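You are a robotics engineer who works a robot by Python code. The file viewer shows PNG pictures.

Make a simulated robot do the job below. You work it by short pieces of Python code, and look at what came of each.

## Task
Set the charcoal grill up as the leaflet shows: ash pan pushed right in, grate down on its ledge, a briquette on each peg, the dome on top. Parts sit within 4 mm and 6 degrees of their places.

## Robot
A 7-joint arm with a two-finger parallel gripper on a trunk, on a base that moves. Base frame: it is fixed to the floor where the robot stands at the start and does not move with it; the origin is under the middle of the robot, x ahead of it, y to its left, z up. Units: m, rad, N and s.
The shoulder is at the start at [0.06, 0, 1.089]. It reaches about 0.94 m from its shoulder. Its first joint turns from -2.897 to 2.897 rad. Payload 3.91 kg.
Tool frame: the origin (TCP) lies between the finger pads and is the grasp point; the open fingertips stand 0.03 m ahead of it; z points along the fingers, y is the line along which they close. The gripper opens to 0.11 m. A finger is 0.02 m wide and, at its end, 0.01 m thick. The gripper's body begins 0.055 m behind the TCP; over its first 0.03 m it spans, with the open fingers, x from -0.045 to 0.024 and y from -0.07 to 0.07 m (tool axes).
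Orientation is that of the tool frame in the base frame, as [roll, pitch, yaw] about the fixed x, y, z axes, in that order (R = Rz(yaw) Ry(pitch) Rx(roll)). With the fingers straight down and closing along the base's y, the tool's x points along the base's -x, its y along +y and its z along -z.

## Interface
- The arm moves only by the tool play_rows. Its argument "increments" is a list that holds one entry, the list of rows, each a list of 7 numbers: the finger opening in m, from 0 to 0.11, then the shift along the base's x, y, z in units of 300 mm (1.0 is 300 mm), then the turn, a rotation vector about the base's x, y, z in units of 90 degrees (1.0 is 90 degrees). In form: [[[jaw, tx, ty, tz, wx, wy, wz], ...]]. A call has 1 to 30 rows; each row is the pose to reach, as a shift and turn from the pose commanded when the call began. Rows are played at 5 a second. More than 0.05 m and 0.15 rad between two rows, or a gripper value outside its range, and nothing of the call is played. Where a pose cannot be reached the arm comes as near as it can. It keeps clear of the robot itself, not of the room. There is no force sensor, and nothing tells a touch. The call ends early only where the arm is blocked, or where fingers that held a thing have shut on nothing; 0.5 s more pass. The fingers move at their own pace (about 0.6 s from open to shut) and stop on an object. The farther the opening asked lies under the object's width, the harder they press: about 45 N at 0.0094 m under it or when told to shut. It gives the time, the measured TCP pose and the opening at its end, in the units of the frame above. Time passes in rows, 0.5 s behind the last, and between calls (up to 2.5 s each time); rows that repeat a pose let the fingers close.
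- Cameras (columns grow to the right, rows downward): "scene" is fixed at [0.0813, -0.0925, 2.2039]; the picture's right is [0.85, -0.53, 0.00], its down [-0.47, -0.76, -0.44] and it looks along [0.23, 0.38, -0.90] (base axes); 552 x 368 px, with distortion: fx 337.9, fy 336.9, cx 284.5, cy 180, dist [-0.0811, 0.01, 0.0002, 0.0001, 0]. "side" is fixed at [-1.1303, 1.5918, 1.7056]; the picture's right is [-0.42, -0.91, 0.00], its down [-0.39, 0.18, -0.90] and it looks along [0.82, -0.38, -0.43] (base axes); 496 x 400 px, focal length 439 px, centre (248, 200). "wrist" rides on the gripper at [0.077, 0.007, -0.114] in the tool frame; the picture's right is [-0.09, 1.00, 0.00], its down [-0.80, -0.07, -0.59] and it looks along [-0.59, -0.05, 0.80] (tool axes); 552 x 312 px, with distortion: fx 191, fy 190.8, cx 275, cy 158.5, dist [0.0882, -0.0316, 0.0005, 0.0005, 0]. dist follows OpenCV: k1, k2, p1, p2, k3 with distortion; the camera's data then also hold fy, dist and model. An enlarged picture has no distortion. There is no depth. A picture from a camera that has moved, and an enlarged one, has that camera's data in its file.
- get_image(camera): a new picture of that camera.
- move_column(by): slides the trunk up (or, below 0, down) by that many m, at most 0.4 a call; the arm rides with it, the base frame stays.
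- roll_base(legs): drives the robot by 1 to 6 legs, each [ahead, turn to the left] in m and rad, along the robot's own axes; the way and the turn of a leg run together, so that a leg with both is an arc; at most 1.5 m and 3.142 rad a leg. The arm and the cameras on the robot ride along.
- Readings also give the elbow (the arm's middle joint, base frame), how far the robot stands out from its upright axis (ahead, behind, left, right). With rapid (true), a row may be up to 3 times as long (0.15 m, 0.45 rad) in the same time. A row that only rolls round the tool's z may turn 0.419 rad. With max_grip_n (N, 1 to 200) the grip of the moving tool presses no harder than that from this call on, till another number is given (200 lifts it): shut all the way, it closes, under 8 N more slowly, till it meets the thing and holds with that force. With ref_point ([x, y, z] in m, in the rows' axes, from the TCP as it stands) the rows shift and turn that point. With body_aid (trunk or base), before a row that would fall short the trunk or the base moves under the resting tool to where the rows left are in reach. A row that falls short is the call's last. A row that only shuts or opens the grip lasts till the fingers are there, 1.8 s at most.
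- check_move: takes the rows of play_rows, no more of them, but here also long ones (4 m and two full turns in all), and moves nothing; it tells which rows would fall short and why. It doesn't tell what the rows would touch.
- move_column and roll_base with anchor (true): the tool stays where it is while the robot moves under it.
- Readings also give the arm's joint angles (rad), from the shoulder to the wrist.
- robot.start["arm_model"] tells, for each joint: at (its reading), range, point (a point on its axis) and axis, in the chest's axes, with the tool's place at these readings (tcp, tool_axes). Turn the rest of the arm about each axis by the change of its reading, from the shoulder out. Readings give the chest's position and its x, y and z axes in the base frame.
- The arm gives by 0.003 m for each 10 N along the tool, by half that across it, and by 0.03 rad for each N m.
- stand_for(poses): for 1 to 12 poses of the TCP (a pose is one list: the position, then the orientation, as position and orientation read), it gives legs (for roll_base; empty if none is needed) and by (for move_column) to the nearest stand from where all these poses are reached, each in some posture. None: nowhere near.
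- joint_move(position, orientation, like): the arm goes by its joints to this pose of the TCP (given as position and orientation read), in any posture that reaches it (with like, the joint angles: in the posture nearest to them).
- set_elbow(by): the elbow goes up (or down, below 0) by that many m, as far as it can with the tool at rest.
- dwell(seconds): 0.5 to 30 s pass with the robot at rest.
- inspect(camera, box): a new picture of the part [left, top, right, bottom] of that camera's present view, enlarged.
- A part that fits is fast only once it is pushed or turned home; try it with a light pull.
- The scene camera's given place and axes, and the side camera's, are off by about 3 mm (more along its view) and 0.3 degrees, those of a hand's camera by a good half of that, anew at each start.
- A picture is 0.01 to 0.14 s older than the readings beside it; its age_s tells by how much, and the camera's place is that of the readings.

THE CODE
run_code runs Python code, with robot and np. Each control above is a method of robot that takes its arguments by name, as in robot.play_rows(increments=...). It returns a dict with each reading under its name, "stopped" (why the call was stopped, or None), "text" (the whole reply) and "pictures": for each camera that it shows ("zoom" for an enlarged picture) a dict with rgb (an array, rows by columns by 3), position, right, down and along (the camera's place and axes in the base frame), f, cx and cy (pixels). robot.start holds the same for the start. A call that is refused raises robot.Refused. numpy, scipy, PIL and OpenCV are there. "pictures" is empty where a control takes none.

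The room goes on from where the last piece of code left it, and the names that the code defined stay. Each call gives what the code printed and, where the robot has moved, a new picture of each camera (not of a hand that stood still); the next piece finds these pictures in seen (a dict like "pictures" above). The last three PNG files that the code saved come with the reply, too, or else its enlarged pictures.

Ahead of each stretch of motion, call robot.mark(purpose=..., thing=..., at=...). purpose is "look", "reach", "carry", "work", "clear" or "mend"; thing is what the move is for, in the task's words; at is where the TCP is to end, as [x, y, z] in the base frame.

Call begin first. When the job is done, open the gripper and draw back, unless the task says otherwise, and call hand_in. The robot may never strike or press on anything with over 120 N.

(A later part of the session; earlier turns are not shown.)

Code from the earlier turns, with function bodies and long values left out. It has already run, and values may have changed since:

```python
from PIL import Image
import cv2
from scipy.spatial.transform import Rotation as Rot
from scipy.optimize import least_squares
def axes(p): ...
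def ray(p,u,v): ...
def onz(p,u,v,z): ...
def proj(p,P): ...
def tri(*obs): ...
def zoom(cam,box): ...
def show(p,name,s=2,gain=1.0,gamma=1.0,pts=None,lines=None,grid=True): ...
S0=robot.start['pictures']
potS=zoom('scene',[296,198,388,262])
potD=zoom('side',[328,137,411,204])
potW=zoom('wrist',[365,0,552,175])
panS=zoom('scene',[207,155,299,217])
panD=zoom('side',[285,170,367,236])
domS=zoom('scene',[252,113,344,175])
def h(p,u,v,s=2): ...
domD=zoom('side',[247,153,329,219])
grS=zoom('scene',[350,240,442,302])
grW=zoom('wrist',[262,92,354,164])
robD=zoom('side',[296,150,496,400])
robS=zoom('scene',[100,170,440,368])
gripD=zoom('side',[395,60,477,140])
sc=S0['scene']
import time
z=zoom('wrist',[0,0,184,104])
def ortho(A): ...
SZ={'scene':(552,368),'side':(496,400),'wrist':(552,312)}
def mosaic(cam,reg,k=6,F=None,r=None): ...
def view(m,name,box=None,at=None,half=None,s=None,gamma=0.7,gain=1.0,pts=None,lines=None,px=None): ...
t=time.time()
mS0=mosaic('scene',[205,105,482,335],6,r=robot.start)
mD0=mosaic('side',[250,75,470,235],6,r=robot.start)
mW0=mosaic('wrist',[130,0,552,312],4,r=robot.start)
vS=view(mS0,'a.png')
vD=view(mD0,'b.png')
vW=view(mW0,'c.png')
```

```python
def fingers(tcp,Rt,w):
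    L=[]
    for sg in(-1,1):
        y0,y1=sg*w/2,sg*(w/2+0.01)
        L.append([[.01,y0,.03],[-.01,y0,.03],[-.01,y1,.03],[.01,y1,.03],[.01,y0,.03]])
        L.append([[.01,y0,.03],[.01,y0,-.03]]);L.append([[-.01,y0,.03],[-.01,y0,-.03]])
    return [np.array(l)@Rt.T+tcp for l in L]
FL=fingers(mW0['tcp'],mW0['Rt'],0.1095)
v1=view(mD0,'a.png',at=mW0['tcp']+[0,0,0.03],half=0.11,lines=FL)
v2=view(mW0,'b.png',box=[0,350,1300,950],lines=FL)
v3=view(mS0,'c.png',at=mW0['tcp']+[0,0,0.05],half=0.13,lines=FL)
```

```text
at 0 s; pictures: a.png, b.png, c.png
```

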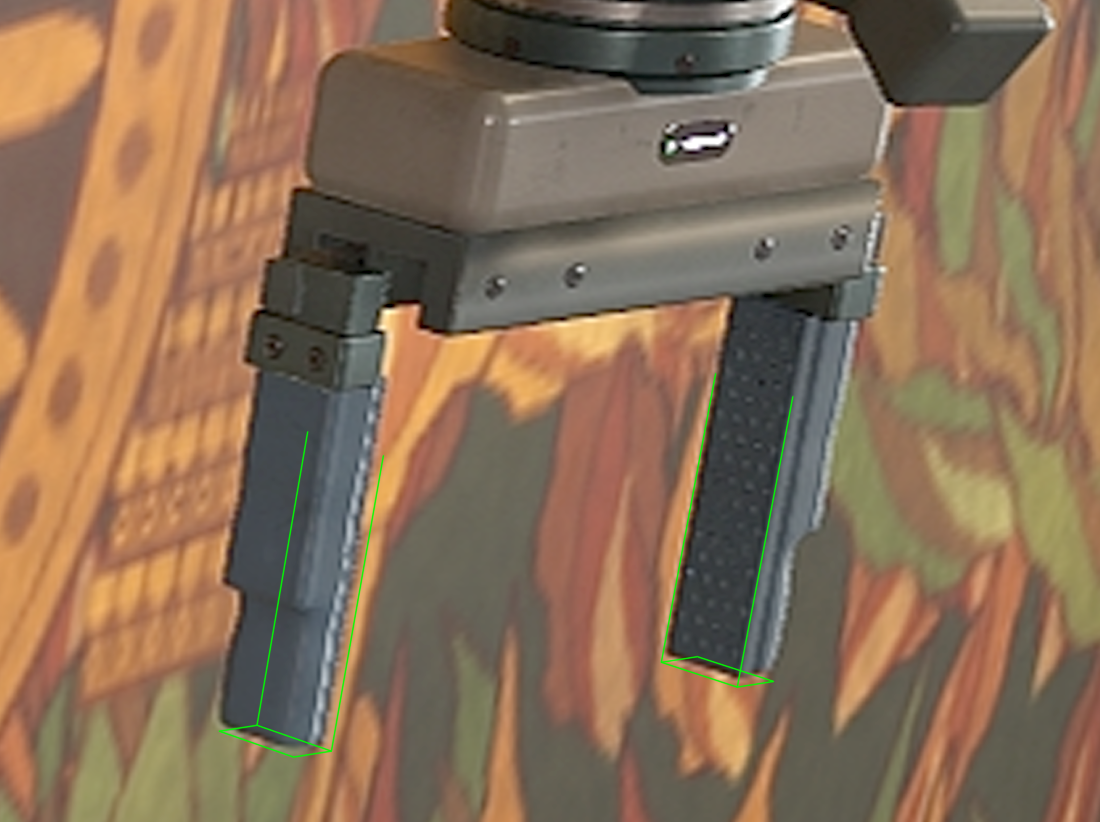

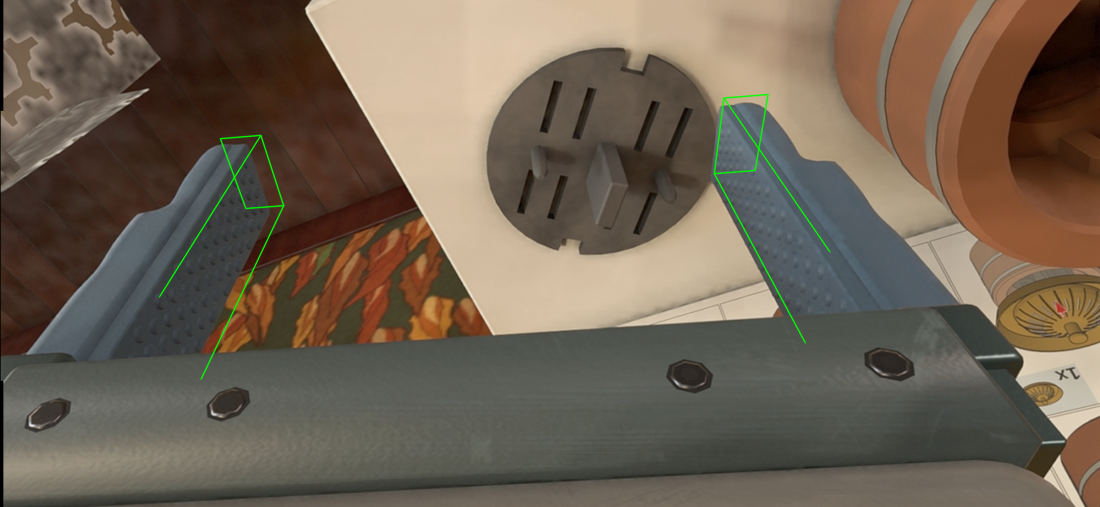

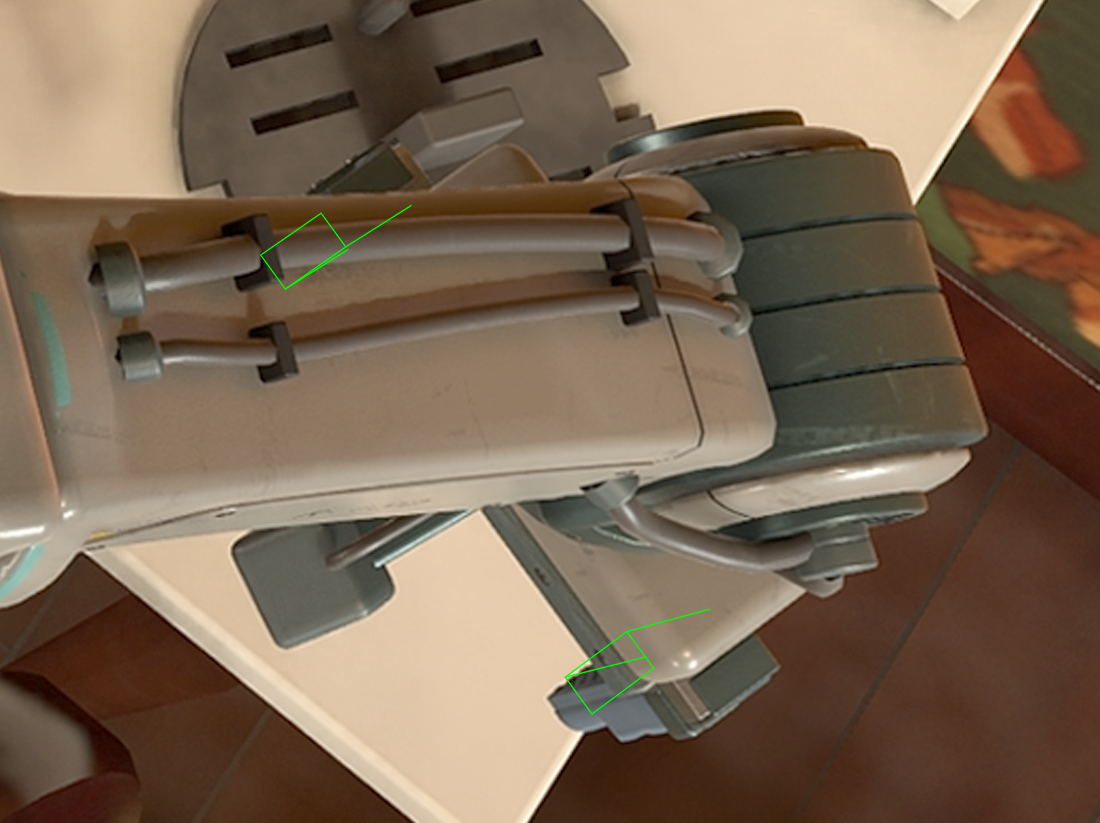

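```python
def prep(p,cam,vid=None):
    if 'cam' not in p:
        p['cx']-=0.5;p['cy']-=0.5;p['cam']=cam;p['pos0']=np.array(p['position']);p['A0']=ortho(axes(p))
    p['vid']=vid
    if not any(p is q for q in VIEWS): VIEWS.append(p)
    return p
VIEWS=[]
for p in(potS,panS,domS,grS,robS,mS0): prep(p,'scene')
for p in(potD,panD,domD,robD,gripD,mD0): prep(p,'side')
for p in(potW,grW,mW0): prep(p,'wrist','t0')
PAR={};PRI={}
def addp(n,v,sig=None):
    PAR[n]=np.atleast_1d(np.array(v,float)).copy()
    if sig is not None: PRI[n]=(PAR[n].copy(),np.ones_like(PAR[n])*np.array(sig))
    elif n in PRI: del PRI[n]
addp('scene',np.zeros(6),[.003,.003,.005,.004,.004,.004]);addp('side',np.zeros(6),[.003,.003,.005,.004,.004,.004]);addp('wrist',np.zeros(6),[.0015,.0015,.0025,.0025,.0025,.0025])
TP={}
def addpose(vid,r):
    TP[vid]=(np.array(r['position']),Rot.from_euler('xyz',r['orientation']).as_matrix(),r['gripper_width'],r); addp(vid,np.zeros(6),[.0004]*3+[.0015]*3)
addpose('t0',robot.start)
def rv(v): return cv2.Rodrigues(np.array(v,float))[0]
def tool(P,vid):
    d=P[vid]; return TP[vid][0]+d[:3], rv(d[3:])@TP[vid][1]
def campose(P,m):
    d=P[m['cam']]; pos=m['pos0']+m['A0'].T@d[:3]; A=(m['A0'].T@rv(d[3:])).T
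    if m['cam']=='wrist':
        e=P[m['vid']]; t=TP[m['vid']][0]; R=rv(e[3:]); pos=t+e[:3]+R@(pos-t); A=A@R.T
    return pos,A
def pj(P,m,X):
    pos,A=campose(P,m); c=(np.atleast_2d(X)-pos)@A.T
    return np.c_[m['f']*c[:,0]/c[:,2]+m['cx'],m['f']*c[:,1]/c[:,2]+m['cy']]
def apply():
    for m in VIEWS:
        pos,A=campose(PAR,m); m['position']=pos; m['right'],m['down'],m['along']=A
OBS={}
def ptobs(name,fn,ob,sig=0.8):
    m,u,v=ob; OBS[name]=lambda P:(pj(P,m,fn(P))[0]-[u,v])/sig
def freept(name,*obs,sig=0.8):
    addp(name,tri(*obs)[0])
    for i,o in enumerate(obs): ptobs(f'{name}/{i}',lambda P:P[name],o,sig)
def solve(free=None,obs=None,verbose=True):
    names=[n for n in PAR if free is None or n in free]; idx={};k=0
    for n in names: idx[n]=slice(k,k+len(PAR[n]));k+=len(PAR[n])
    O={n:f for n,f in OBS.items() if obs is None or any(n.startswith(o) for o in obs)}
    class Tr(dict):
        def __getitem__(s,k): s.used.add(k); return dict.__getitem__(s,k)
    dep={}
    for n,f in O.items():
        T=Tr(PAR);T.used=set();f(T);dep[n]=[u for u in T.used if u in idx]
    O={n:f for n,f in O.items() if dep[n]}
    for it in range(12):
        H=np.zeros((k,k));g=np.zeros(k)
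        for n,f in O.items():
            r=f(PAR); w=1/(1+(r/2)**2); cols=[];J=[]
            for d in dep[n]:
                for j in range(len(PAR[d])):
                    o=PAR[d][j];PAR[d][j]=o+1e-6;J.append((f(PAR)-r)/1e-6);PAR[d][j]=o;cols.append(idx[d].start+j)
            J=np.array(J).T; H[np.ix_(cols,cols)]+=J.T@(J*w[:,None]); g[cols]+=J.T@(w*r)
        for n in names:
            s=idx[n]
            if n in PRI:
                m0,sg=PRI[n]; H[s,s]+=np.diag(1/sg**2); g[s]+=(PAR[n]-m0)/sg**2
            else: H[s,s]+=np.eye(len(PAR[n]))*10
        dx=-np.linalg.solve(H,g)
        for n in names: PAR[n]+=dx[idx[n]]
        if abs(dx).max()<3e-6: break
    C=np.sqrt(np.diag(np.linalg.inv(H))); apply()
    global SD; SD={n:C[idx[n]] for n in names}
    if verbose:
        bad={n:round(float(np.sqrt(np.mean(f(PAR)**2))),1) for n,f in O.items()}
        print('rms',round(np.mean(list(bad.values())),2),{n:v for n,v in bad.items() if v>1.3})
freept('b1',h(panS,323,215),h(panD,366,473))
freept('b2',h(domS,914,557),h(panD,179,19))
freept('p1',h(panS,929,369),h(panD,491,267),sig=1.2)
freept('p2',h(panS,879,559),h(panD,695,294),sig=1.2)
freept('s_tl',h(potS,279,540),h(potD,620,532))
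freept('s_tr',h(potS,432,662),h(potD,716,490),h(potW,636,143))
freept('s_bl',h(potS,267,557),h(potD,612,593))
freept('s_br',h(potS,421,683),h(potD,709,553),h(potW,598,138))
freept('knob',h(domS,467,323),h(domD,446,263))
freept('l_tl',vS(640,169),vD(335,235),sig=1.5)
freept('l_tr',vS(994,399),vD(559,169),sig=1.5)
freept('l_bl',vS(521,356),vD(428,501),sig=1.5)
freept('t_fr',vS(690,807),vD(900,481),vW(233,233),sig=2.5)
# grate slot corners
freept('g1',h(grS,297,292),h(grW,779,209));freept('g2',h(grS,390,267),h(grW,727,334));freept('g3',h(grS,557,221),h(grW,643,531))
freept('g4',h(grS,321,353),h(grW,697,192));freept('g5',h(grS,414,327),h(grW,647,319));freept('g6',h(grS,666,304),h(grW,492,581));freept('g7',h(grS,637,314),h(grW,499,547))
freept('peg',h(grW,392,384),h(potD,857,293),sig=2)
addp('fing',[0.0551,0.03,0.01],[.0005,.0003,.0005])
def fpt(vid,sx,sy): 
    def f(P):
        t,R=tool(P,vid); a=P['fing']; return t+R@np.array([sx*a[2],sy*(a[0]-0.1095/2+TP[vid][2]/2),a[1]])
    return f
ptobs('f1',fpt('t0',1,1),h(grW,847,204),1.5);ptobs('f2',fpt('t0',-1,1),h(grW,824,385),1.5)
ptobs('f3',fpt('t0',1,-1),v2(247,144),1.5);ptobs('f4',fpt('t0',-1,-1),v2(269,208),1.5)
ptobs('f5',fpt('t0',-1,-1),v1(668,654));ptobs('f6',fpt('t0',1,-1),v1(740,677));ptobs('f7',fpt('t0',1,1),v1(326,742))
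ptobs('f8',fpt('t0',1,-1),v3(549,696))
addp('scr',[0.024,0.052,0.029,-0.063])
def spt(vid,i):
    def f(P):
        t,R=tool(P,vid); a=P['scr']; return t+R@np.array([a[0],[a[1],a[2],-a[2],-a[1]][i],a[3]])
    return f
for i,(a,b) in enumerate([((889,364),(495,287)),((689,376),(575,274)),((228,404),(764,247)),((47,414),(841,237))]):
    ptobs(f'scrw{i}',spt('t0',i),v2(*a),1.5);ptobs(f'scrd{i}',spt('t0',i),v1(*b))
solve()
for n in PAR: print(n,PAR[n],SD[n])
```

```text
rms 0.27 {'s_tl/1': 1.6}
scene [ 0.0006 -0.0016 -0.0024  0.004   0.0039  0.0012] [0.0022 0.0023 0.0025 0.0018 0.0017 0.0016]
side [ 0.0006  0.      0.0013 -0.0003 -0.0002  0.001 ] [0.0027 0.0028 0.0044 0.0014 0.0012 0.0019]
wrist [ 0.0016 -0.0013  0.0012  0.0015  0.0029  0.0002] [0.0002 0.0004 0.0007 0.002  0.0014 0.0012]
t0 [-0.      0.     -0.     -0.0003  0.0003  0.0002] [0.0004 0.0004 0.0004 0.0014 0.0014 0.0014]
b1 [0.2642 0.6208 0.8718] [0.0016 0.0016 0.0015]
b2 [0.665  0.4542 0.8718] [0.0014 0.0014 0.0016]
p1 [0.4281 0.4548 0.8524] [0.0015 0.0015 0.0016]
p2 [0.3719 0.3991 0.8532] [0.0014 0.0014 0.0015]
s_tl [0.4029 0.1509 0.8604] [0.001  0.001  0.0012]
s_tr [0.4224 0.0857 0.861 ] [0.0008 0.0008 0.001 ]
s_bl [0.4018 0.1527 0.8337] [0.001  0.001  0.0012]
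s_br [0.4222 0.0853 0.8323] [0.0009 0.0009 0.0011]
knob [0.5592 0.6091 0.9193] [0.0015 0.0016 0.0017]
l_tl [0.7822 0.2893 1.0837] [0.0016 0.0014 0.0019]
l_tr [ 0.9114 -0.1091  1.0841] [0.0018 0.0012 0.0019]
l_bl [0.6412 0.243  0.8229] [0.0016 0.0014 0.0019]
t_fr [ 0.4815 -0.2696  0.8165] [0.0014 0.0014 0.0028]
g1 [ 0.5588 -0.0373  0.8266] [0.0015 0.001  0.0033]
g2 [ 0.592  -0.0481  0.8286] [0.0017 0.0009 0.0033]
g3 [ 0.6535 -0.067   0.8284] [0.0019 0.0009 0.0032]
g4 [ 0.5517 -0.0586  0.8287] [0.0016 0.0009 0.0037]
g5 [ 0.5858 -0.0691  0.8287] [0.0018 0.0009 0.0037]
g6 [ 0.6662 -0.11    0.8301] [0.0021 0.0008 0.0034]
g7 [ 0.6565 -0.1074  0.8269] [0.0021 0.0008 0.0036]
peg [ 0.5809 -0.1371  0.8607] [0.0017 0.0011 0.0022]
fing [0.0556 0.03   0.0094] [0.0002 0.0003 0.0002]
scr [ 0.0226  0.046   0.0252 -0.0638] [0.0004 0.0004 0.0002 0.0005]
at 0 s; pictures: none, as the robot has not moved
```

```python
def Rz(a): return rv([0,0,a])
def circ(c,r,z,a0=0,a1=360,n=73):
    t=np.radians(np.linspace(a0,a1,n)); return np.c_[c[0]+r*np.cos(t),c[1]+r*np.sin(t),np.full(n,z)]
from scipy.ndimage import map_coordinates
EDG={}
def edge(name,m,fn,rad=3,sig=0.7,thr=3.0,pol=0,blur=0.8):
    X=fn(PAR); q=pj(PAR,m,X); tg=np.gradient(q,axis=0); tg/=np.linalg.norm(tg,axis=1)[:,None]; nr=np.c_[-tg[:,1],tg[:,0]]
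    key='g%.1f'%blur
    if key not in m: m[key]=cv2.GaussianBlur(((m['rgb']/255.)**0.7*255).astype(np.float32),(0,0),blur)
    ss=np.arange(-rad-.5,rad+.51,0.25); keep=[];E=[]
    for i in range(len(q)):
        pts=q[i]+ss[:,None,None]*nr[i]+np.array([-2,-1,0,1,2])[None,:,None]*tg[i]
        if pts.min()<2 or pts[...,0].max()>m['rgb'].shape[1]-3 or pts[...,1].max()>m['rgb'].shape[0]-3: continue
        pr=cv2.remap(m[key],pts[...,0].astype(np.float32),pts[...,1].astype(np.float32),cv2.INTER_CUBIC).mean(1)
        d=pr[4:]-pr[:-4]; g=np.linalg.norm(d,axis=1)
        if pol: g=g*(np.sign(d.sum(1))==pol)
        j=g.argmax()
        if g[j]<thr or j==0 or j==len(g)-1: continue
        a=j;b=j
        while a>0 and g[a-1]>0.7*g[j]: a-=1
        while b<len(g)-1 and g[b+1]>0.7*g[j]: b+=1
        w=g[a:b+1]-0.7*g[j]; s=(ss[2:-2][a:b+1]*w).sum()/w.sum()
        keep.append(i);E.append(q[i]+s*nr[i])
    if len(keep)<2: OBS.pop(name,None);EDG.pop(name,None); return
    keep=np.array(keep);E=np.array(E);N=nr[keep]; sg=sig*max(1,np.sqrt(len(keep)/6))
    OBS[name]=lambda P:((pj(P,m,fn(P)[keep])-E)*N).sum(1)/sg
    EDG[name]=(m,E,fn)
def eview(m,name,pre='',**k):
    its=[v for n,v in EDG.items() if v[0] is m and n.startswith(pre)]
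    return view(m,name,lines=[v[2](PAR) for v in its]+k.pop('lines',[]),px=np.vstack([v[1] for v in its]),**k)
def drop(pre):
    for n in [n for n in OBS if n.startswith(pre)]: OBS.pop(n);EDG.pop(n,None)
# initial pot circles from hand picks
def fitc(obs,x0):
    def res(x): return [np.linalg.norm(onz(*o,x[2])[:2]-x[:2])-x[3] for o in obs]
    s=least_squares(res,x0); return s.x,np.abs(s.fun).max()
print('inner',fitc([h(potS,560,98),h(potS,330,300),h(potS,797,340),h(potS,575,549),h(potD,295,238),h(potD,691,270),h(potD,470,191),h(potD,520,319),h(potW,990,161),h(potW,735,551),h(potW,637,460)],[.5,.15,.94,.075]))
print('band low lower edge',fitc([h(potS,545,672),h(potS,400,625),h(potS,700,628),h(potD,520,496),h(potD,350,473),h(potD,660,477),h(potW,501,400),h(potW,600,200),h(potW,720,108)],[.5,.15,.88,.1]))
a=view(mS0,'a.png',at=[0.36,0.47,0.84],half=0.115,gamma=0.6)
b=view(mD0,'b.png',at=[0.36,0.47,0.84],half=0.08)
c=view(mS0,'c.png',at=[0.53,0.16,0.88],half=0.10,gamma=0.45)
va,vb,vc=a,b,c
```

```text
inner (array([0.5072, 0.1477, 0.9485, 0.0804]), np.float64(0.0016132477007022167))
band low lower edge (array([0.5082, 0.15  , 0.8821, 0.1076]), np.float64(0.00223179138996496))
at 0 s; pictures: a.png, b.png, c.png
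```

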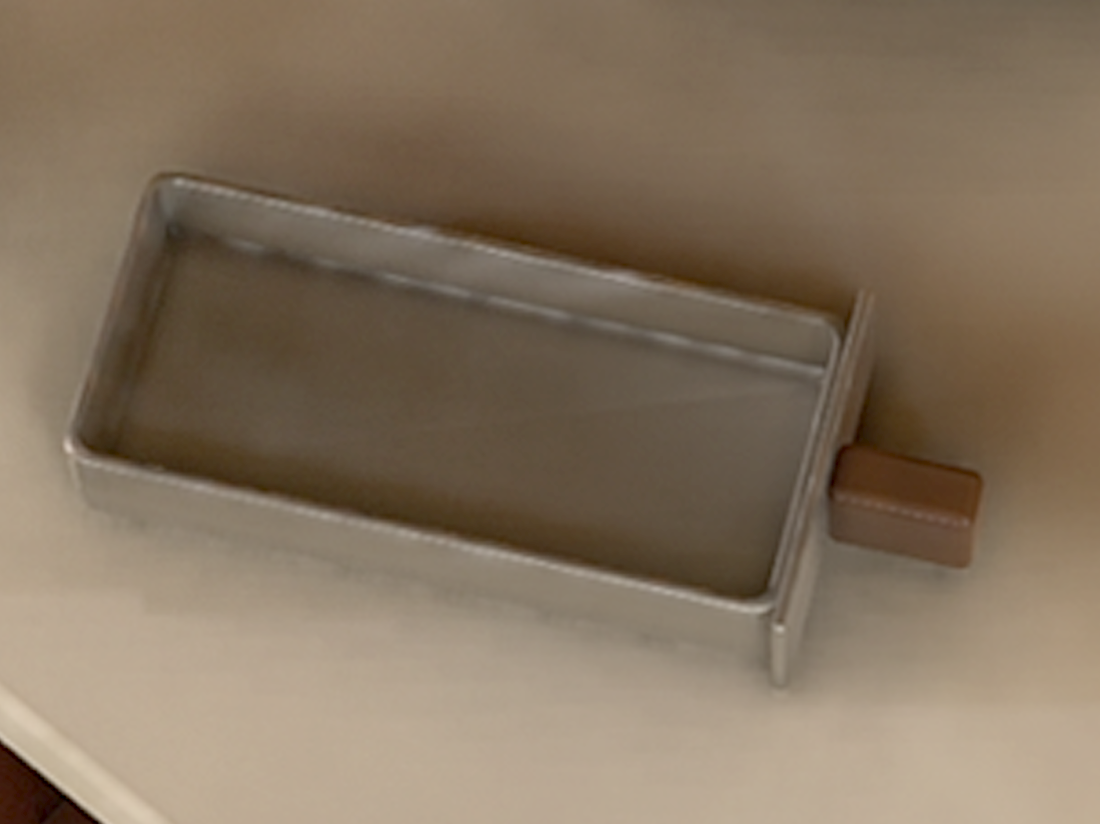

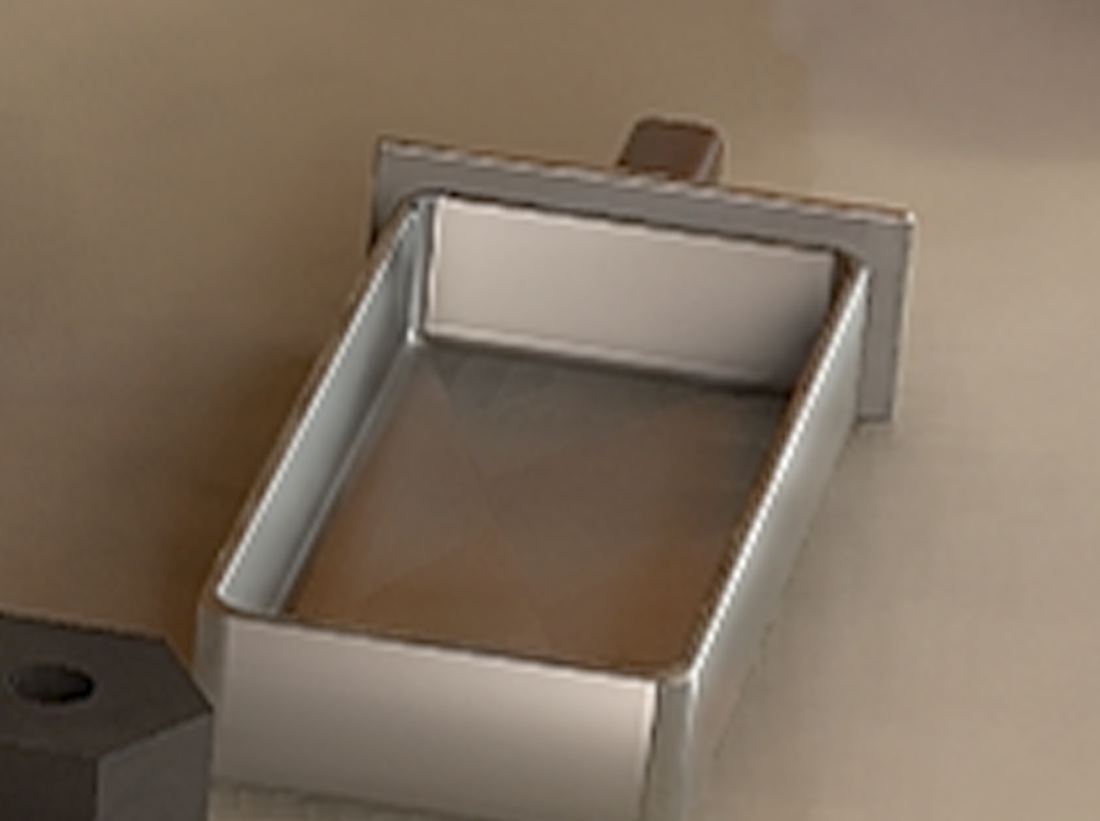

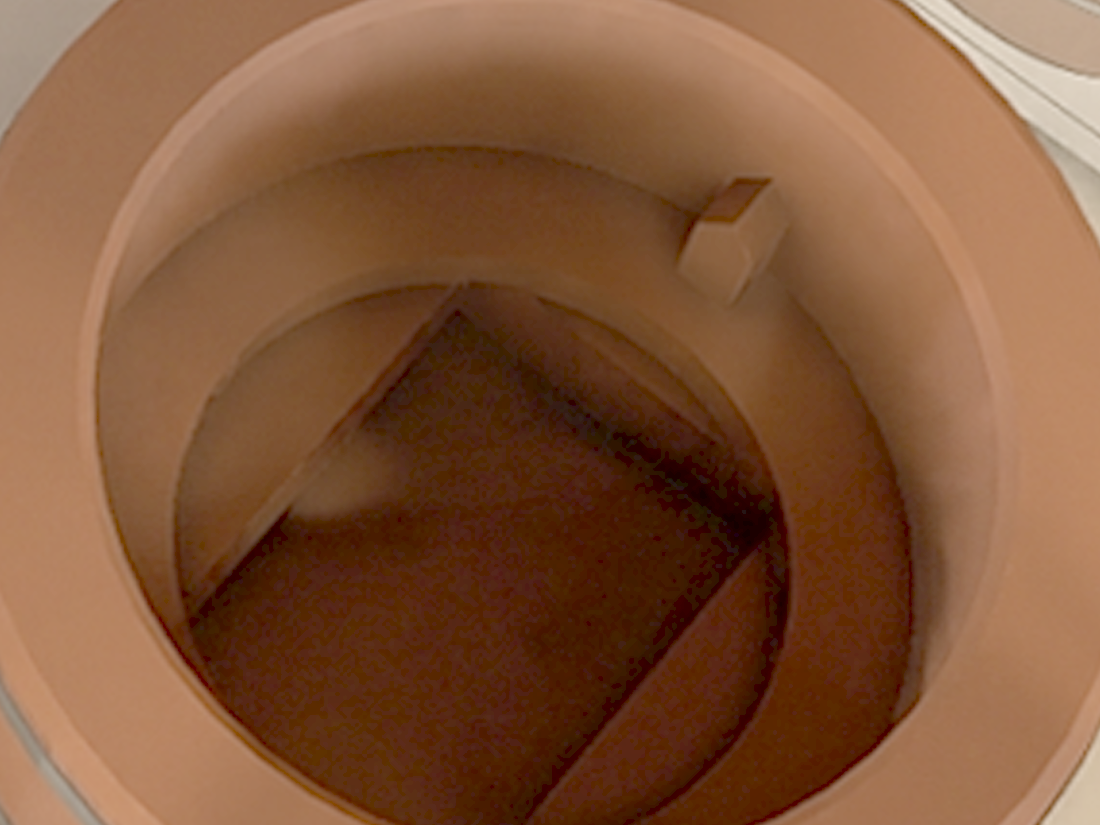

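```python
addp('zt',0.82); addp('pot',[0.5075,0.149,np.radians(18)])
addp('c_ti',[0.0804,0.9485]); addp('c_band',[0.1076,0.882,0.8895,0.929,0.9365]); addp('c_led',[0.078,0.058,0.87],[.002,.01,.02])
print([fitc([h(potS,570,637),h(potS,440,603),h(potS,700,611),h(potD,520,381),h(potD,350,357),h(potD,680,358),h(potW,552,440),h(potW,700,205),h(potW,850,104)],[.5,.15,.93,.1])])
print('ledge',fitc([vc(450,146),vc(170,258),vc(912,560),vc(850,377),vc(620,181),vc(900,690)],[.5,.15,.87,.078]))
for z in(.865,.87,.875,.88):
    Q=np.array([onz(*o,z)[:2] for o in [vc(450,146),vc(170,258),vc(912,560),vc(850,377),vc(620,181),vc(900,690)]])
    print(z,least_squares(lambda x:np.linalg.norm(Q-x[:2],axis=1)-x[2],[.5,.15,.08]).x)
def potf(P,L,key='pot'):
    p=P[key]; return np.atleast_2d(L)@Rz(p[2]).T+[p[0],p[1],0]
addp('slot',[0.0345,0.832,0.861,0.107],[1,1,1,.0007])
def slotpt(sy,iz,key='pot'):
    def f(P):
        s=P['slot']; return potf(P,[-np.sqrt(s[3]**2-s[0]**2),sy*s[0],s[iz]],key)[0]
    return f
drop('s_')
for n in('s_tl','s_tr','s_bl','s_br'): PAR.pop(n)
for i,(sy,iz,os_) in enumerate([(1,2,[h(potS,279,540),h(potD,620,532)]),(-1,2,[h(potS,432,662),h(potD,716,490),h(potW,636,143)]),(1,1,[h(potS,267,557),h(potD,612,593)]),(-1,1,[h(potS,421,683),h(potD,709,553),h(potW,598,138)])]):
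    for j,o in enumerate(os_): ptobs(f'slot{i}{j}',slotpt(sy,iz),o,1.0)
def potedges(tag,m,rng,ti=(0,360),rad=3,key='pot',sig=0.7):
    for i,pol in zip((1,2,3,4),(0,0,0,0)):
        edge(f'pot{tag}b{i}',m,lambda P,i=i:circ(P[key],P['c_band'][0],P['c_band'][i],*rng,30),rad=rad,sig=sig)
    if ti: edge(f'pot{tag}ti',m,lambda P:circ(P[key],*P['c_ti'],*ti,60),rad=2,sig=sig)
for it in range(3):
    potedges('S',mS0,(165,265),rad=2);potedges('D',mD0,(75,205),rad=2.5);potedges('W',mW0,(200,300),rad=4,sig=1.0)
    edge('potSl1',mS0,lambda P:circ(P['pot'],P['c_led'][0],P['c_led'][2],-55,110,40),rad=3,thr=1.5)
    solve()
for n in('scene','side','wrist','pot','c_ti','c_band','c_led','slot'): print(n,PAR[n],SD[n])
SL=[slotpt(a,b)(PAR) for a,b in[(1,1),(1,2),(-1,2),(-1,1)]]
eview(mS0,'a.png',at=[0.5,0.15,0.89],half=0.16,pts=SL);eview(mD0,'b.png',at=[0.5,0.15,0.88],half=0.14,pts=SL);eview(mW0,'c.png',box=[950,50,1712,700],pts=SL)
```

```text
[(array([0.5108, 0.154 , 0.935 , 0.1135]), np.float64(0.00329122190804082))]
ledge (array([ 0.082 , -0.0925,  2.2067,  0.    ]), np.float64(4.825096376937519e-09))
0.865 [0.5092 0.1488 0.078 ]
0.87 [0.5076 0.1479 0.0777]
0.875 [0.506  0.147  0.0774]
0.88 [0.5044 0.1461 0.0772]
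rms 0.38 {'slot00': 2.2, 'potDb4': 3.7, 'potWb4': 3.0}
rms 0.31 {'slot00': 2.2, 'potDb4': 1.7}
rms 0.3 {'slot00': 2.2}
scene [ 0.0021 -0.0026 -0.0028  0.003   0.0026  0.0015] [0.0019 0.0021 0.0023 0.0015 0.0016 0.0015]
side [-0.0003  0.0003 -0.0004 -0.0009  0.0001 -0.0005] [0.0027 0.0026 0.0043 0.0013 0.0012 0.0014]
wrist [ 0.0016 -0.0011  0.0009  0.0024  0.0027 -0.0001] [0.0002 0.0004 0.0007 0.0018 0.0014 0.0012]
pot [0.5067 0.148  0.2984] [0.0007 0.0007 0.0035]
c_ti [0.0802 0.9489] [0.0002 0.0008]
c_band [0.1063 0.8807 0.8901 0.9308 0.9393] [0.0003 0.0009 0.0009 0.0008 0.001 ]
c_led [0.0783 0.058  0.8702] [0.0007 0.01   0.0024]
slot [0.0349 0.8326 0.8608 0.1056] [0.0003 0.0011 0.001  0.0004]
at 0 s; pictures: a.png, b.png, c.png
```

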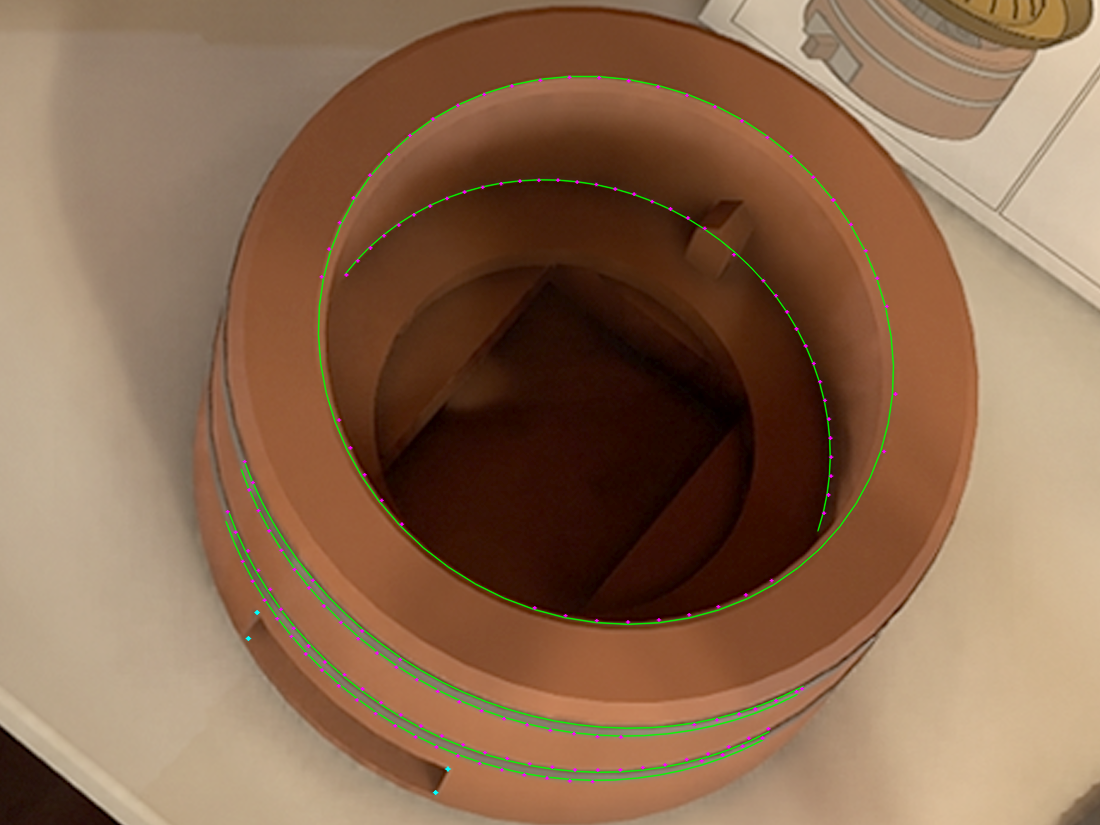

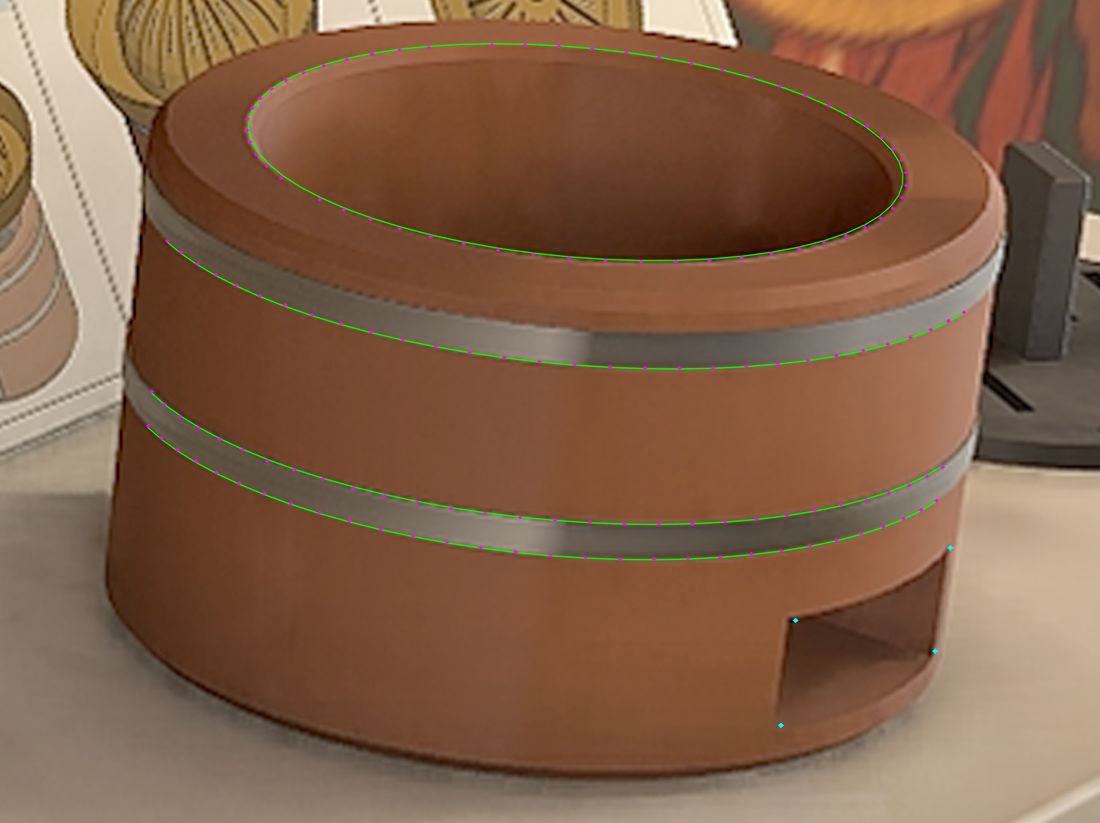

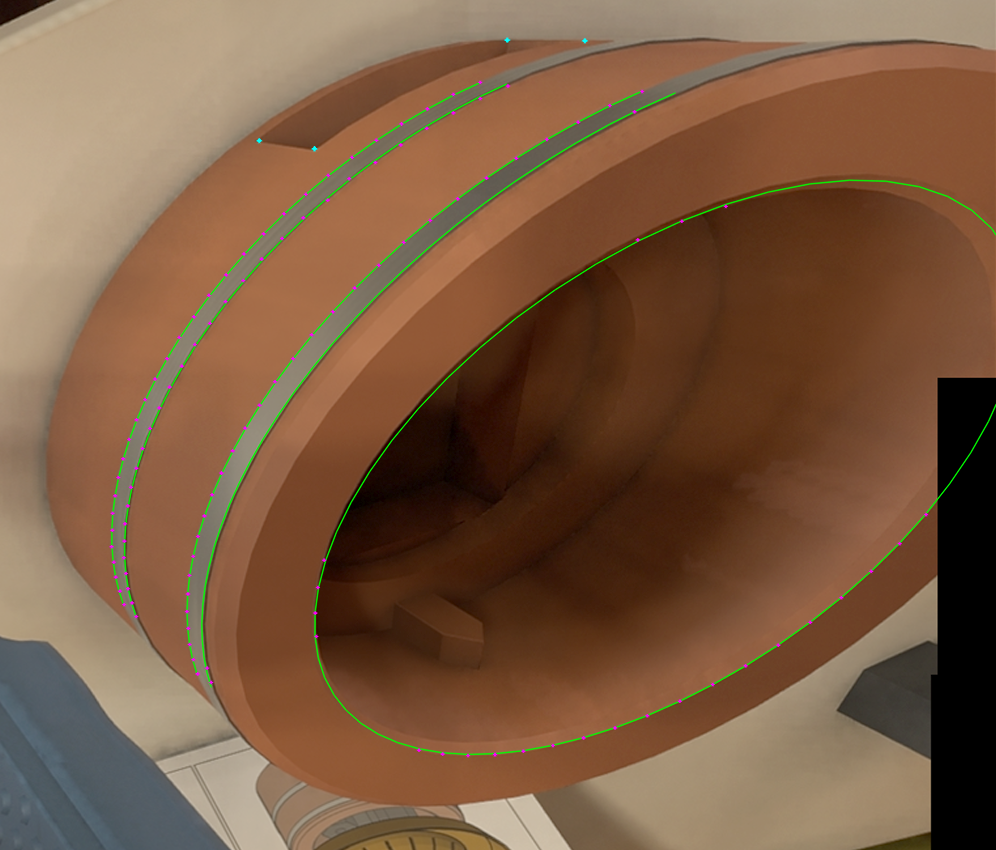

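```python
drop('pot');drop('slot00');drop('slot20')
addp('c_to',[0.1015])
def potedges(tag,m,rng,ti=(0,360),to=(0,360),rad=3,key='pot',sig=0.7,r2=2):
    if rng:
      for i in (1,3):
        edge(f'pot{tag}b{i}',m,lambda P,i=i:circ(P[key],P['c_band'][0],P['c_band'][i],*rng,30),rad=rad,sig=sig)
    if ti: edge(f'pot{tag}ti',m,lambda P:circ(P[key],*P['c_ti'],*ti,70),rad=r2,sig=sig*0.8,thr=1.2,blur=1.0)
    if to: edge(f'pot{tag}to',m,lambda P:circ(P[key],P['c_to'][0],P['c_ti'][1],*to,70),rad=r2,sig=sig*0.8,thr=1.2,blur=1.0)
for it in range(4):
    potedges('S',mS0,(165,265),rad=2,ti=(-40,130),to=(130,330));potedges('D',mD0,(75,205),rad=2.5,ti=(-120,60),to=(60,230));potedges('W',mW0,(200,300),rad=4,sig=1.0,r2=5,to=(170,380))
    edge('potSl1',mS0,lambda P:circ(P['pot'],P['c_led'][0],P['c_led'][2],-55,110,40),rad=3,thr=1.5)
    solve()
for n in('scene','side','wrist','pot','c_ti','c_to','c_band','c_led','slot'): print(n,PAR[n],SD[n])
SL=[slotpt(a,b)(PAR) for a,b in[(1,1),(1,2),(-1,2),(-1,1)]]
view(mS0,'a.png',at=np.mean(SL,0),half=0.05,pts=SL,gamma=1.3,gain=1.4);view(mD0,'b.png',at=np.mean(SL,0),half=0.045,pts=SL,gamma=1,gain=2);eview(mW0,'c.png',box=[950,50,1712,700],pts=SL)
```

```text
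rms 0.25 {}
rms 0.24 {}
rms 0.24 {}
rms 0.24 {}
scene [ 0.0015 -0.0024 -0.0033  0.0035  0.003   0.0013] [0.0019 0.0021 0.0022 0.0015 0.0015 0.0015]
side [-0.0001  0.0008 -0.0004 -0.0003 -0.0001  0.0004] [0.0026 0.0025 0.0043 0.0012 0.0012 0.0013]
wrist [ 0.0016 -0.0012  0.001   0.002   0.003   0.0001] [0.0002 0.0004 0.0007 0.0017 0.0013 0.0012]
pot [0.5066 0.1478 0.2882] [0.0007 0.0007 0.0044]
c_ti [0.0808 0.949 ] [0.0002 0.0008]
c_to [0.1011] [0.0002]
c_band [0.106  0.8809 0.8901 0.9309 0.9393] [0.0003 0.0009 0.3162 0.0008 0.3162]
c_led [0.0785 0.058  0.8716] [0.0006 0.01   0.0023]
slot [0.0359 0.8332 0.8613 0.1055] [0.0005 0.0011 0.001  0.0004]
at 0 s; pictures: a.png, b.png, c.png
```

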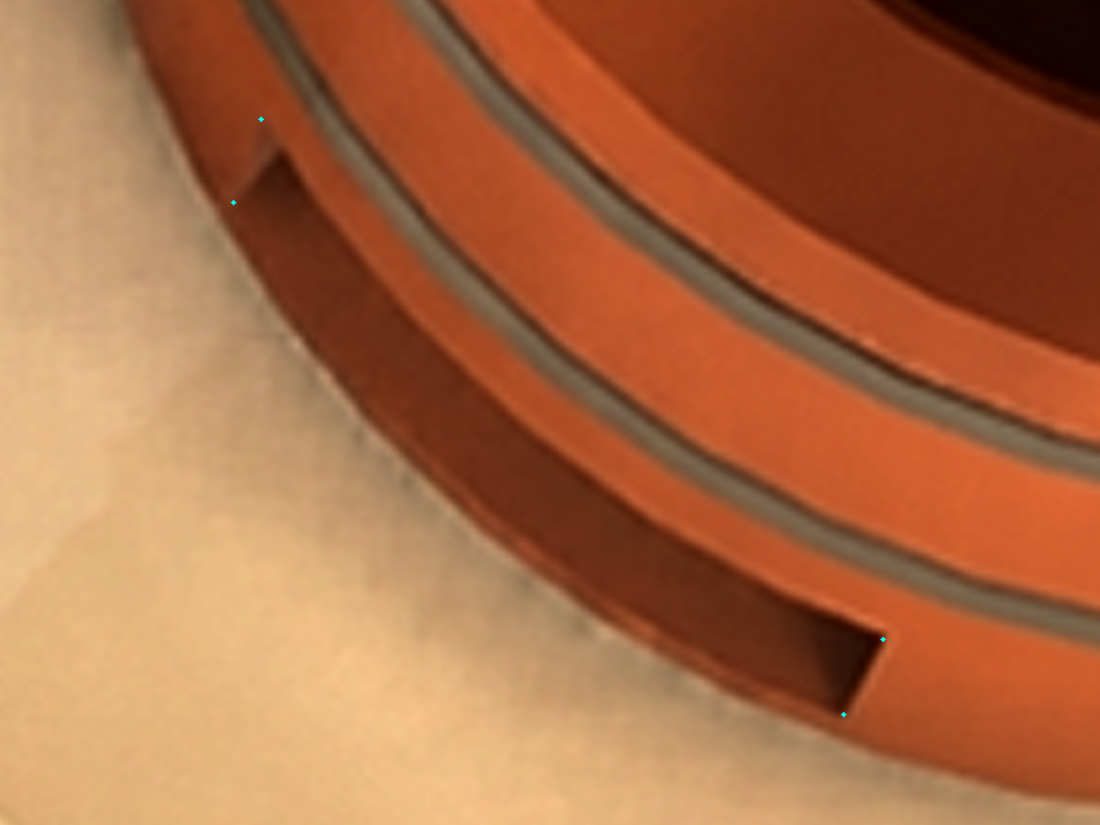

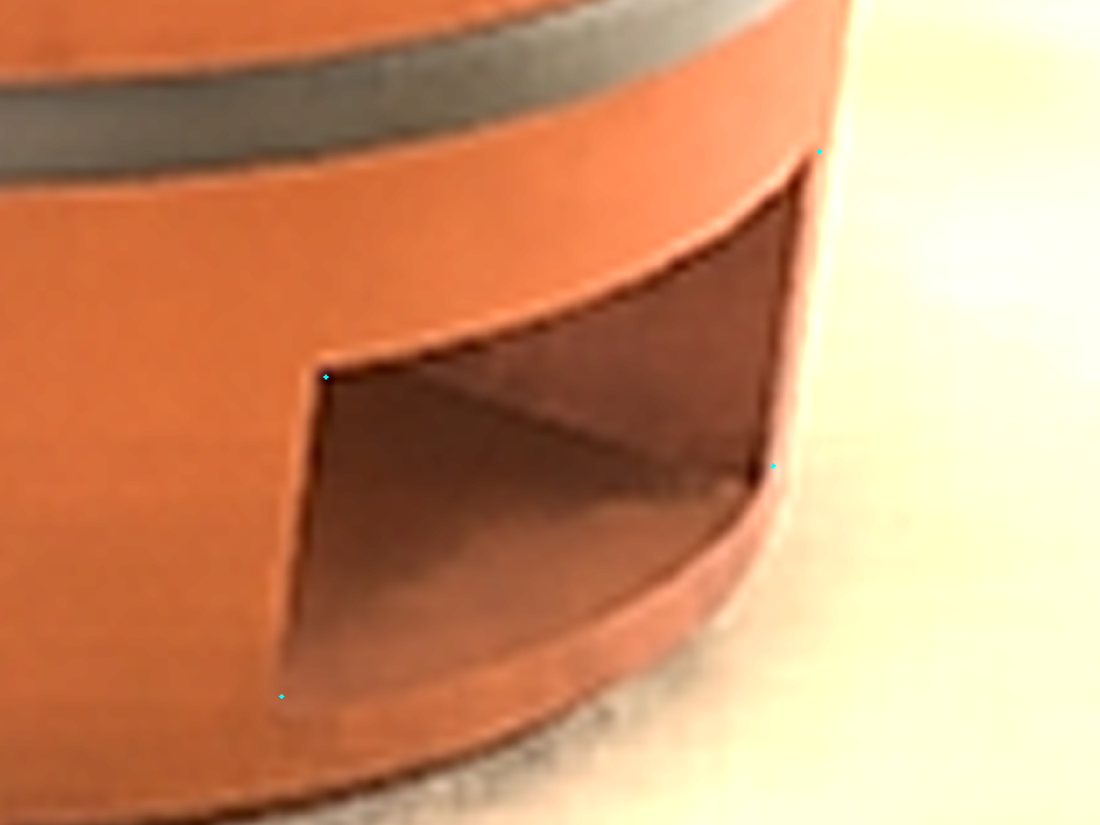

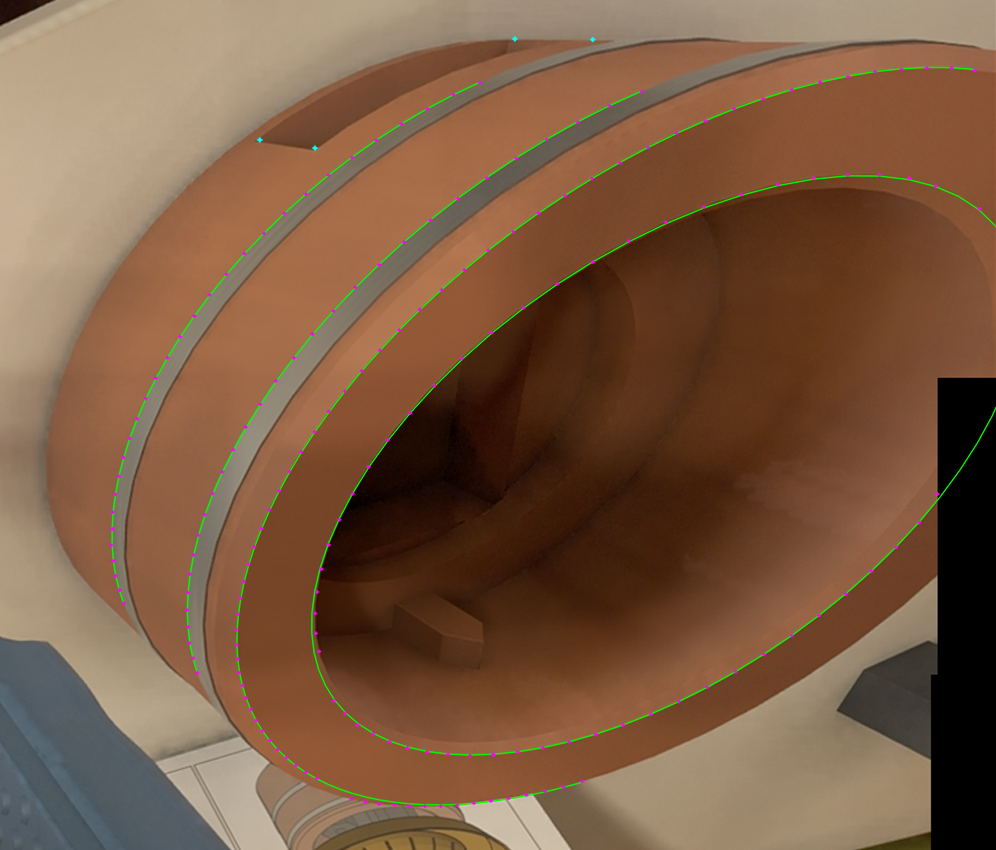

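```python
s1=view(mS0,'t.png',at=np.mean(SL,0),half=0.05);s2=view(mD0,'t.png',at=np.mean(SL,0),half=0.045);s3=view(mW0,'t.png',box=[950,50,1712,700])
drop('slot')
for i,(sy,iz,os_) in enumerate([(1,2,[s1(264,124),s2(320,370)]),(-1,2,[s1(885,636),s2(812,158),s3(315,149)]),(1,1,[s1(232,205),s2(279,700)]),(-1,1,[s1(841,714),s2(766,478),s3(260,141)])]):
    for j,o in enumerate(os_): ptobs(f'slot{i}{j}',slotpt(sy,iz),o,0.8)
addp('rib',[0.067,0.0055,0.895,0.903])
ribp=lambda f:(lambda P:potf(P,f(P['rib'],P['c_led']))[0])
for i,(f,os_) in enumerate([(lambda r,l:[r[0],0,r[3]],[vc(735,222),s3(442,636)]),(lambda r,l:[l[0],0,r[3]],[vc(773,178),s3(484,640)]),(lambda r,l:[r[0],r[1],r[2]],[vc(697,221)]),(lambda r,l:[r[0],-r[1],r[2]],[vc(751,261),s3(440,663)]),(lambda r,l:[r[0],r[1],l[2]],[vc(678,265),s3(394,604)]),(lambda r,l:[r[0],-r[1],l[2]],[vc(731,305)])]):
    for j,o in enumerate(os_): ptobs(f'rib{i}{j}',ribp(f),o,1.0 if j==0 else 1.5)
addp('pan',[0.399,0.428,np.radians(135)])
addp('pd',[0.152,0.033,0.025,0.04,0.033,0.003,0.030,0.007,0.006,0.028],[.01,.01,.01,.01,.01,.0005,.01,.002,.005,.005]) # L,hw,h,plate hw,plate h,plate t,handle L,hw,z0,z1
def panf(P,L): return np.atleast_2d(L)@Rz(P['pan'][2]).T+[P['pan'][0],P['pan'][1],P['zt'][0]]
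def seg(a,b,n=12,m=0.1): 
    t=np.linspace(m,1-m,n)[:,None]; return np.array(a)*(1-t)+np.array(b)*t
def linepts(name,fn,obs,sig=0.7):
    m=obs[0][0]; E=np.array([o[1:] for o in obs])
    def f(P):
        a,b=pj(P,m,fn(P)); t=(b-a)/np.linalg.norm(b-a); return ((E-a)@[-t[1],t[0]])/sig
    OBS[name]=f
def PL(d):
    L,w,hh,pw,ph,pt,hl,hw,z0,z1=d; e=-pt-hl
    return dict(topL=[[0,w,hh],[L,w,hh]],topR=[[0,-w,hh],[L,-w,hh]],topE=[[L,w,hh],[L,-w,hh]],botE=[[L,w,0],[L,-w,0]],botL=[[0,w,0],[L,w,0]],botR=[[0,-w,0],[L,-w,0]],
     pTin=[[0,pw,ph],[0,-pw,ph]],pTout=[[-pt,pw,ph],[-pt,-pw,ph]],pB=[[0,pw,0],[0,-pw,0]],pLin=[[0,pw,0],[0,pw,ph]],pLout=[[-pt,pw,0],[-pt,pw,ph]],pRin=[[0,-pw,0],[0,-pw,ph]],pRout=[[-pt,-pw,0],[-pt,-pw,ph]],pBout=[[-pt,pw,0],[-pt,-pw,0]],
     hTL=[[-pt,hw,z1],[e,hw,z1]],hTR=[[-pt,-hw,z1],[e,-hw,z1]],hBL=[[-pt,hw,z0],[e,hw,z0]],hTE=[[e,hw,z1],[e,-hw,z1]],hEL=[[e,hw,z0],[e,hw,z1]],hER=[[e,-hw,z0],[e,-hw,z1]],hBE=[[e,hw,z0],[e,-hw,z0]],eL=[[L,w,0],[L,w,hh]],eR=[[L,-w,0],[L,-w,hh]])
pl=lambda k:(lambda P:panf(P,PL(P['pd'])[k]))
for k,os_ in dict(topL=[va(150,475),va(450,543),va(720,606)],topR=[va(230,182),va(500,241),va(780,303)],topE=[va(130,240),va(80,395)],hTR=[va(880,448),va(960,466)],hTL=[va(860,497),va(950,518)],hBL=[va(850,544),va(950,566)],hTE=[va(983,485)],hEL=[va(972,550)]).items(): linepts('panS'+k,pl(k),os_)
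for k,os_ in dict(topR=[vb(370,258),vb(235,535)],topL=[vb(845,335),vb(720,620)],topE=[vb(300,627),vb(600,674)],botE=[vb(300,790),h(panD,580,533)],pTout=[vb(450,143),vb(850,201)],pRin=[vb(374,200)],pLout=[vb(909,280),vb(897,390)],pB=[vb(875,420)],hTE=[vb(680,118)],hTR=[vb(625,148)]).items(): linepts('panD'+k,pl(k),os_)
ptobs('panSp1',lambda P:panf(P,[-P['pd'][5]/2,-P['pd'][3],P['pd'][4]]),va(865,291));ptobs('panSp2',lambda P:panf(P,[-P['pd'][5]/2,P['pd'][3],P['pd'][4]]),va(778,626));ptobs('panSp3',lambda P:panf(P,[-P['pd'][5]/2,P['pd'][3],0]),va(779,686))
drop('p1/');drop('p2/');PAR.pop('p1');PAR.pop('p2')
# briquettes
addp('bd',[0.0225,0.052,0.006]);addp('B1',[0.264,0.621,0.]);addp('B2',[0.665,0.454,0.])
def bpt(key,k,top): return lambda P:np.array([P[key][0]+(P['bd'][0]*np.cos(P[key][2]+k*np.pi/3) if k is not None else 0),P[key][1]+(P['bd'][0]*np.sin(P[key][2]+k*np.pi/3) if k is not None else 0),P['zt'][0]+top*P['bd'][1]])
def hexobs(key,tag,lst,init=False,sig=0.8):
    for i,(o,top) in enumerate(lst):
        X=onz(*o,PAR['zt'][0]+top*PAR['bd'][1]); a=np.arctan2(X[1]-PAR[key][1],X[0]-PAR[key][0])
        if init and i==0: PAR[key][2]=a%(np.pi/3)
        k=round((a-PAR[key][2])/(np.pi/3)); ptobs(f'{key}{tag}{i}',bpt(key,k,top),o,sig)
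hexobs('B1','v',[(h(panS,*q),1) for q in[(283,179),(341,165),(382,202),(363,253),(304,266),(264,229)]]+[(h(panS,*q),0) for q in[(324,328),(380,315),(398,264)]]+[(h(panD,*q),1) for q in[(302,465),(346,446),(410,455),(428,484),(384,502),(319,492)]]+[(h(panD,*q),0) for q in[(417,613)]],True)
hexobs('B2','v',[(h(domS,*q),1) for q in[(904,508),(959,527),(970,577),(925,608),(869,588),(859,539)]]+[(h(domS,*q),0) for q in[(855,653),(910,672),(954,642)]]+[(h(domD,*q),1) for q in[(584,225),(610,209),(662,209),(689,225),(664,242),(611,241)]],True)
for key,os_ in dict(B1=[h(panS,323,215),h(panD,366,473)],B2=[h(domS,914,557),h(panD,179,19)]).items():
    for j,o in enumerate(os_): ptobs(f'{key}c{j}',bpt(key,None,1),o)
drop('b1/');drop('b2/');PAR.pop('b1');PAR.pop('b2')
solve()
for n in('scene','side','wrist','zt','pot','c_ti','c_led','slot','rib','pan','pd','bd','B1','B2','knob'): print(n,PAR[n],SD[n])
LP=[panf(PAR,v) for v in PL(PAR['pd']).values()]
view(mS0,'a.png',at=[0.36,0.47,0.84],half=0.115,gamma=0.6,lines=LP);view(mD0,'b.png',at=[0.36,0.47,0.83],half=0.09,lines=LP)
w=PAR['slot'][0]
view(mS0,'c.png',at=[0.53,0.16,0.88],half=0.10,gamma=0.45,lines=[potf(PAR,[[-.1,w,z],[.05,w,z],[.05,-w,z],[-.1,-w,z]]) for z in PAR['slot'][1:3]])
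```

```text
rms 4.75 {'rib01': 13.6, 'rib11': 10.2, 'rib31': 10.7, 'rib41': 13.3, 'panDbotE': 534.4, 'B2v10': 1.7, 'B2v11': 1.5, 'B2v13': 2.0, 'B2v14': 2.0}
scene [ 0.0015 -0.0016 -0.0034  0.0041  0.0029  0.0009] [0.0018 0.0018 0.0021 0.0013 0.0014 0.0012]
side [-0.0006  0.0014 -0.0006 -0.0001  0.0001  0.0003] [0.0026 0.0019 0.0041 0.0008 0.0011 0.0011]
wrist [ 0.0016 -0.0012  0.001   0.0022  0.0029  0.0001] [0.0002 0.0003 0.0006 0.0016 0.0013 0.0011]
zt [0.8197] [0.001]
pot [0.5066 0.1479 0.2893] [0.0006 0.0007 0.0022]
c_ti [0.0808 0.9489] [0.0002 0.0007]
c_led [0.078  0.058  0.8733] [0.0004 0.01   0.0016]
slot [0.0356 0.8327 0.8612 0.1052] [0.0002 0.0009 0.0009 0.0003]
rib [0.0671 0.0059 0.8969 0.9066] [0.0005 0.0003 0.0013 0.0015]
pan [0.3986 0.4284 2.348 ] [0.001  0.0011 0.0028]
pd [0.1531 0.0349 0.0263 0.0395 0.033  0.0031 0.0318 0.006  0.0044 0.0289] [0.0006 0.0002 0.0005 0.0003 0.0005 0.0005 0.0006 0.0003 0.0013 0.0006]
bd [0.0225 0.0511 0.006 ] [0.0001 0.0004 0.3162]
B1 [0.2637 0.6217 0.7611] [0.0012 0.0014 0.0081]
B2 [0.6653 0.4549 0.082 ] [0.001  0.0012 0.0095]
knob [0.559  0.6099 0.9187] [0.0012 0.0015 0.0012]
at 0 s; pictures: a.png, b.png, c.png
```

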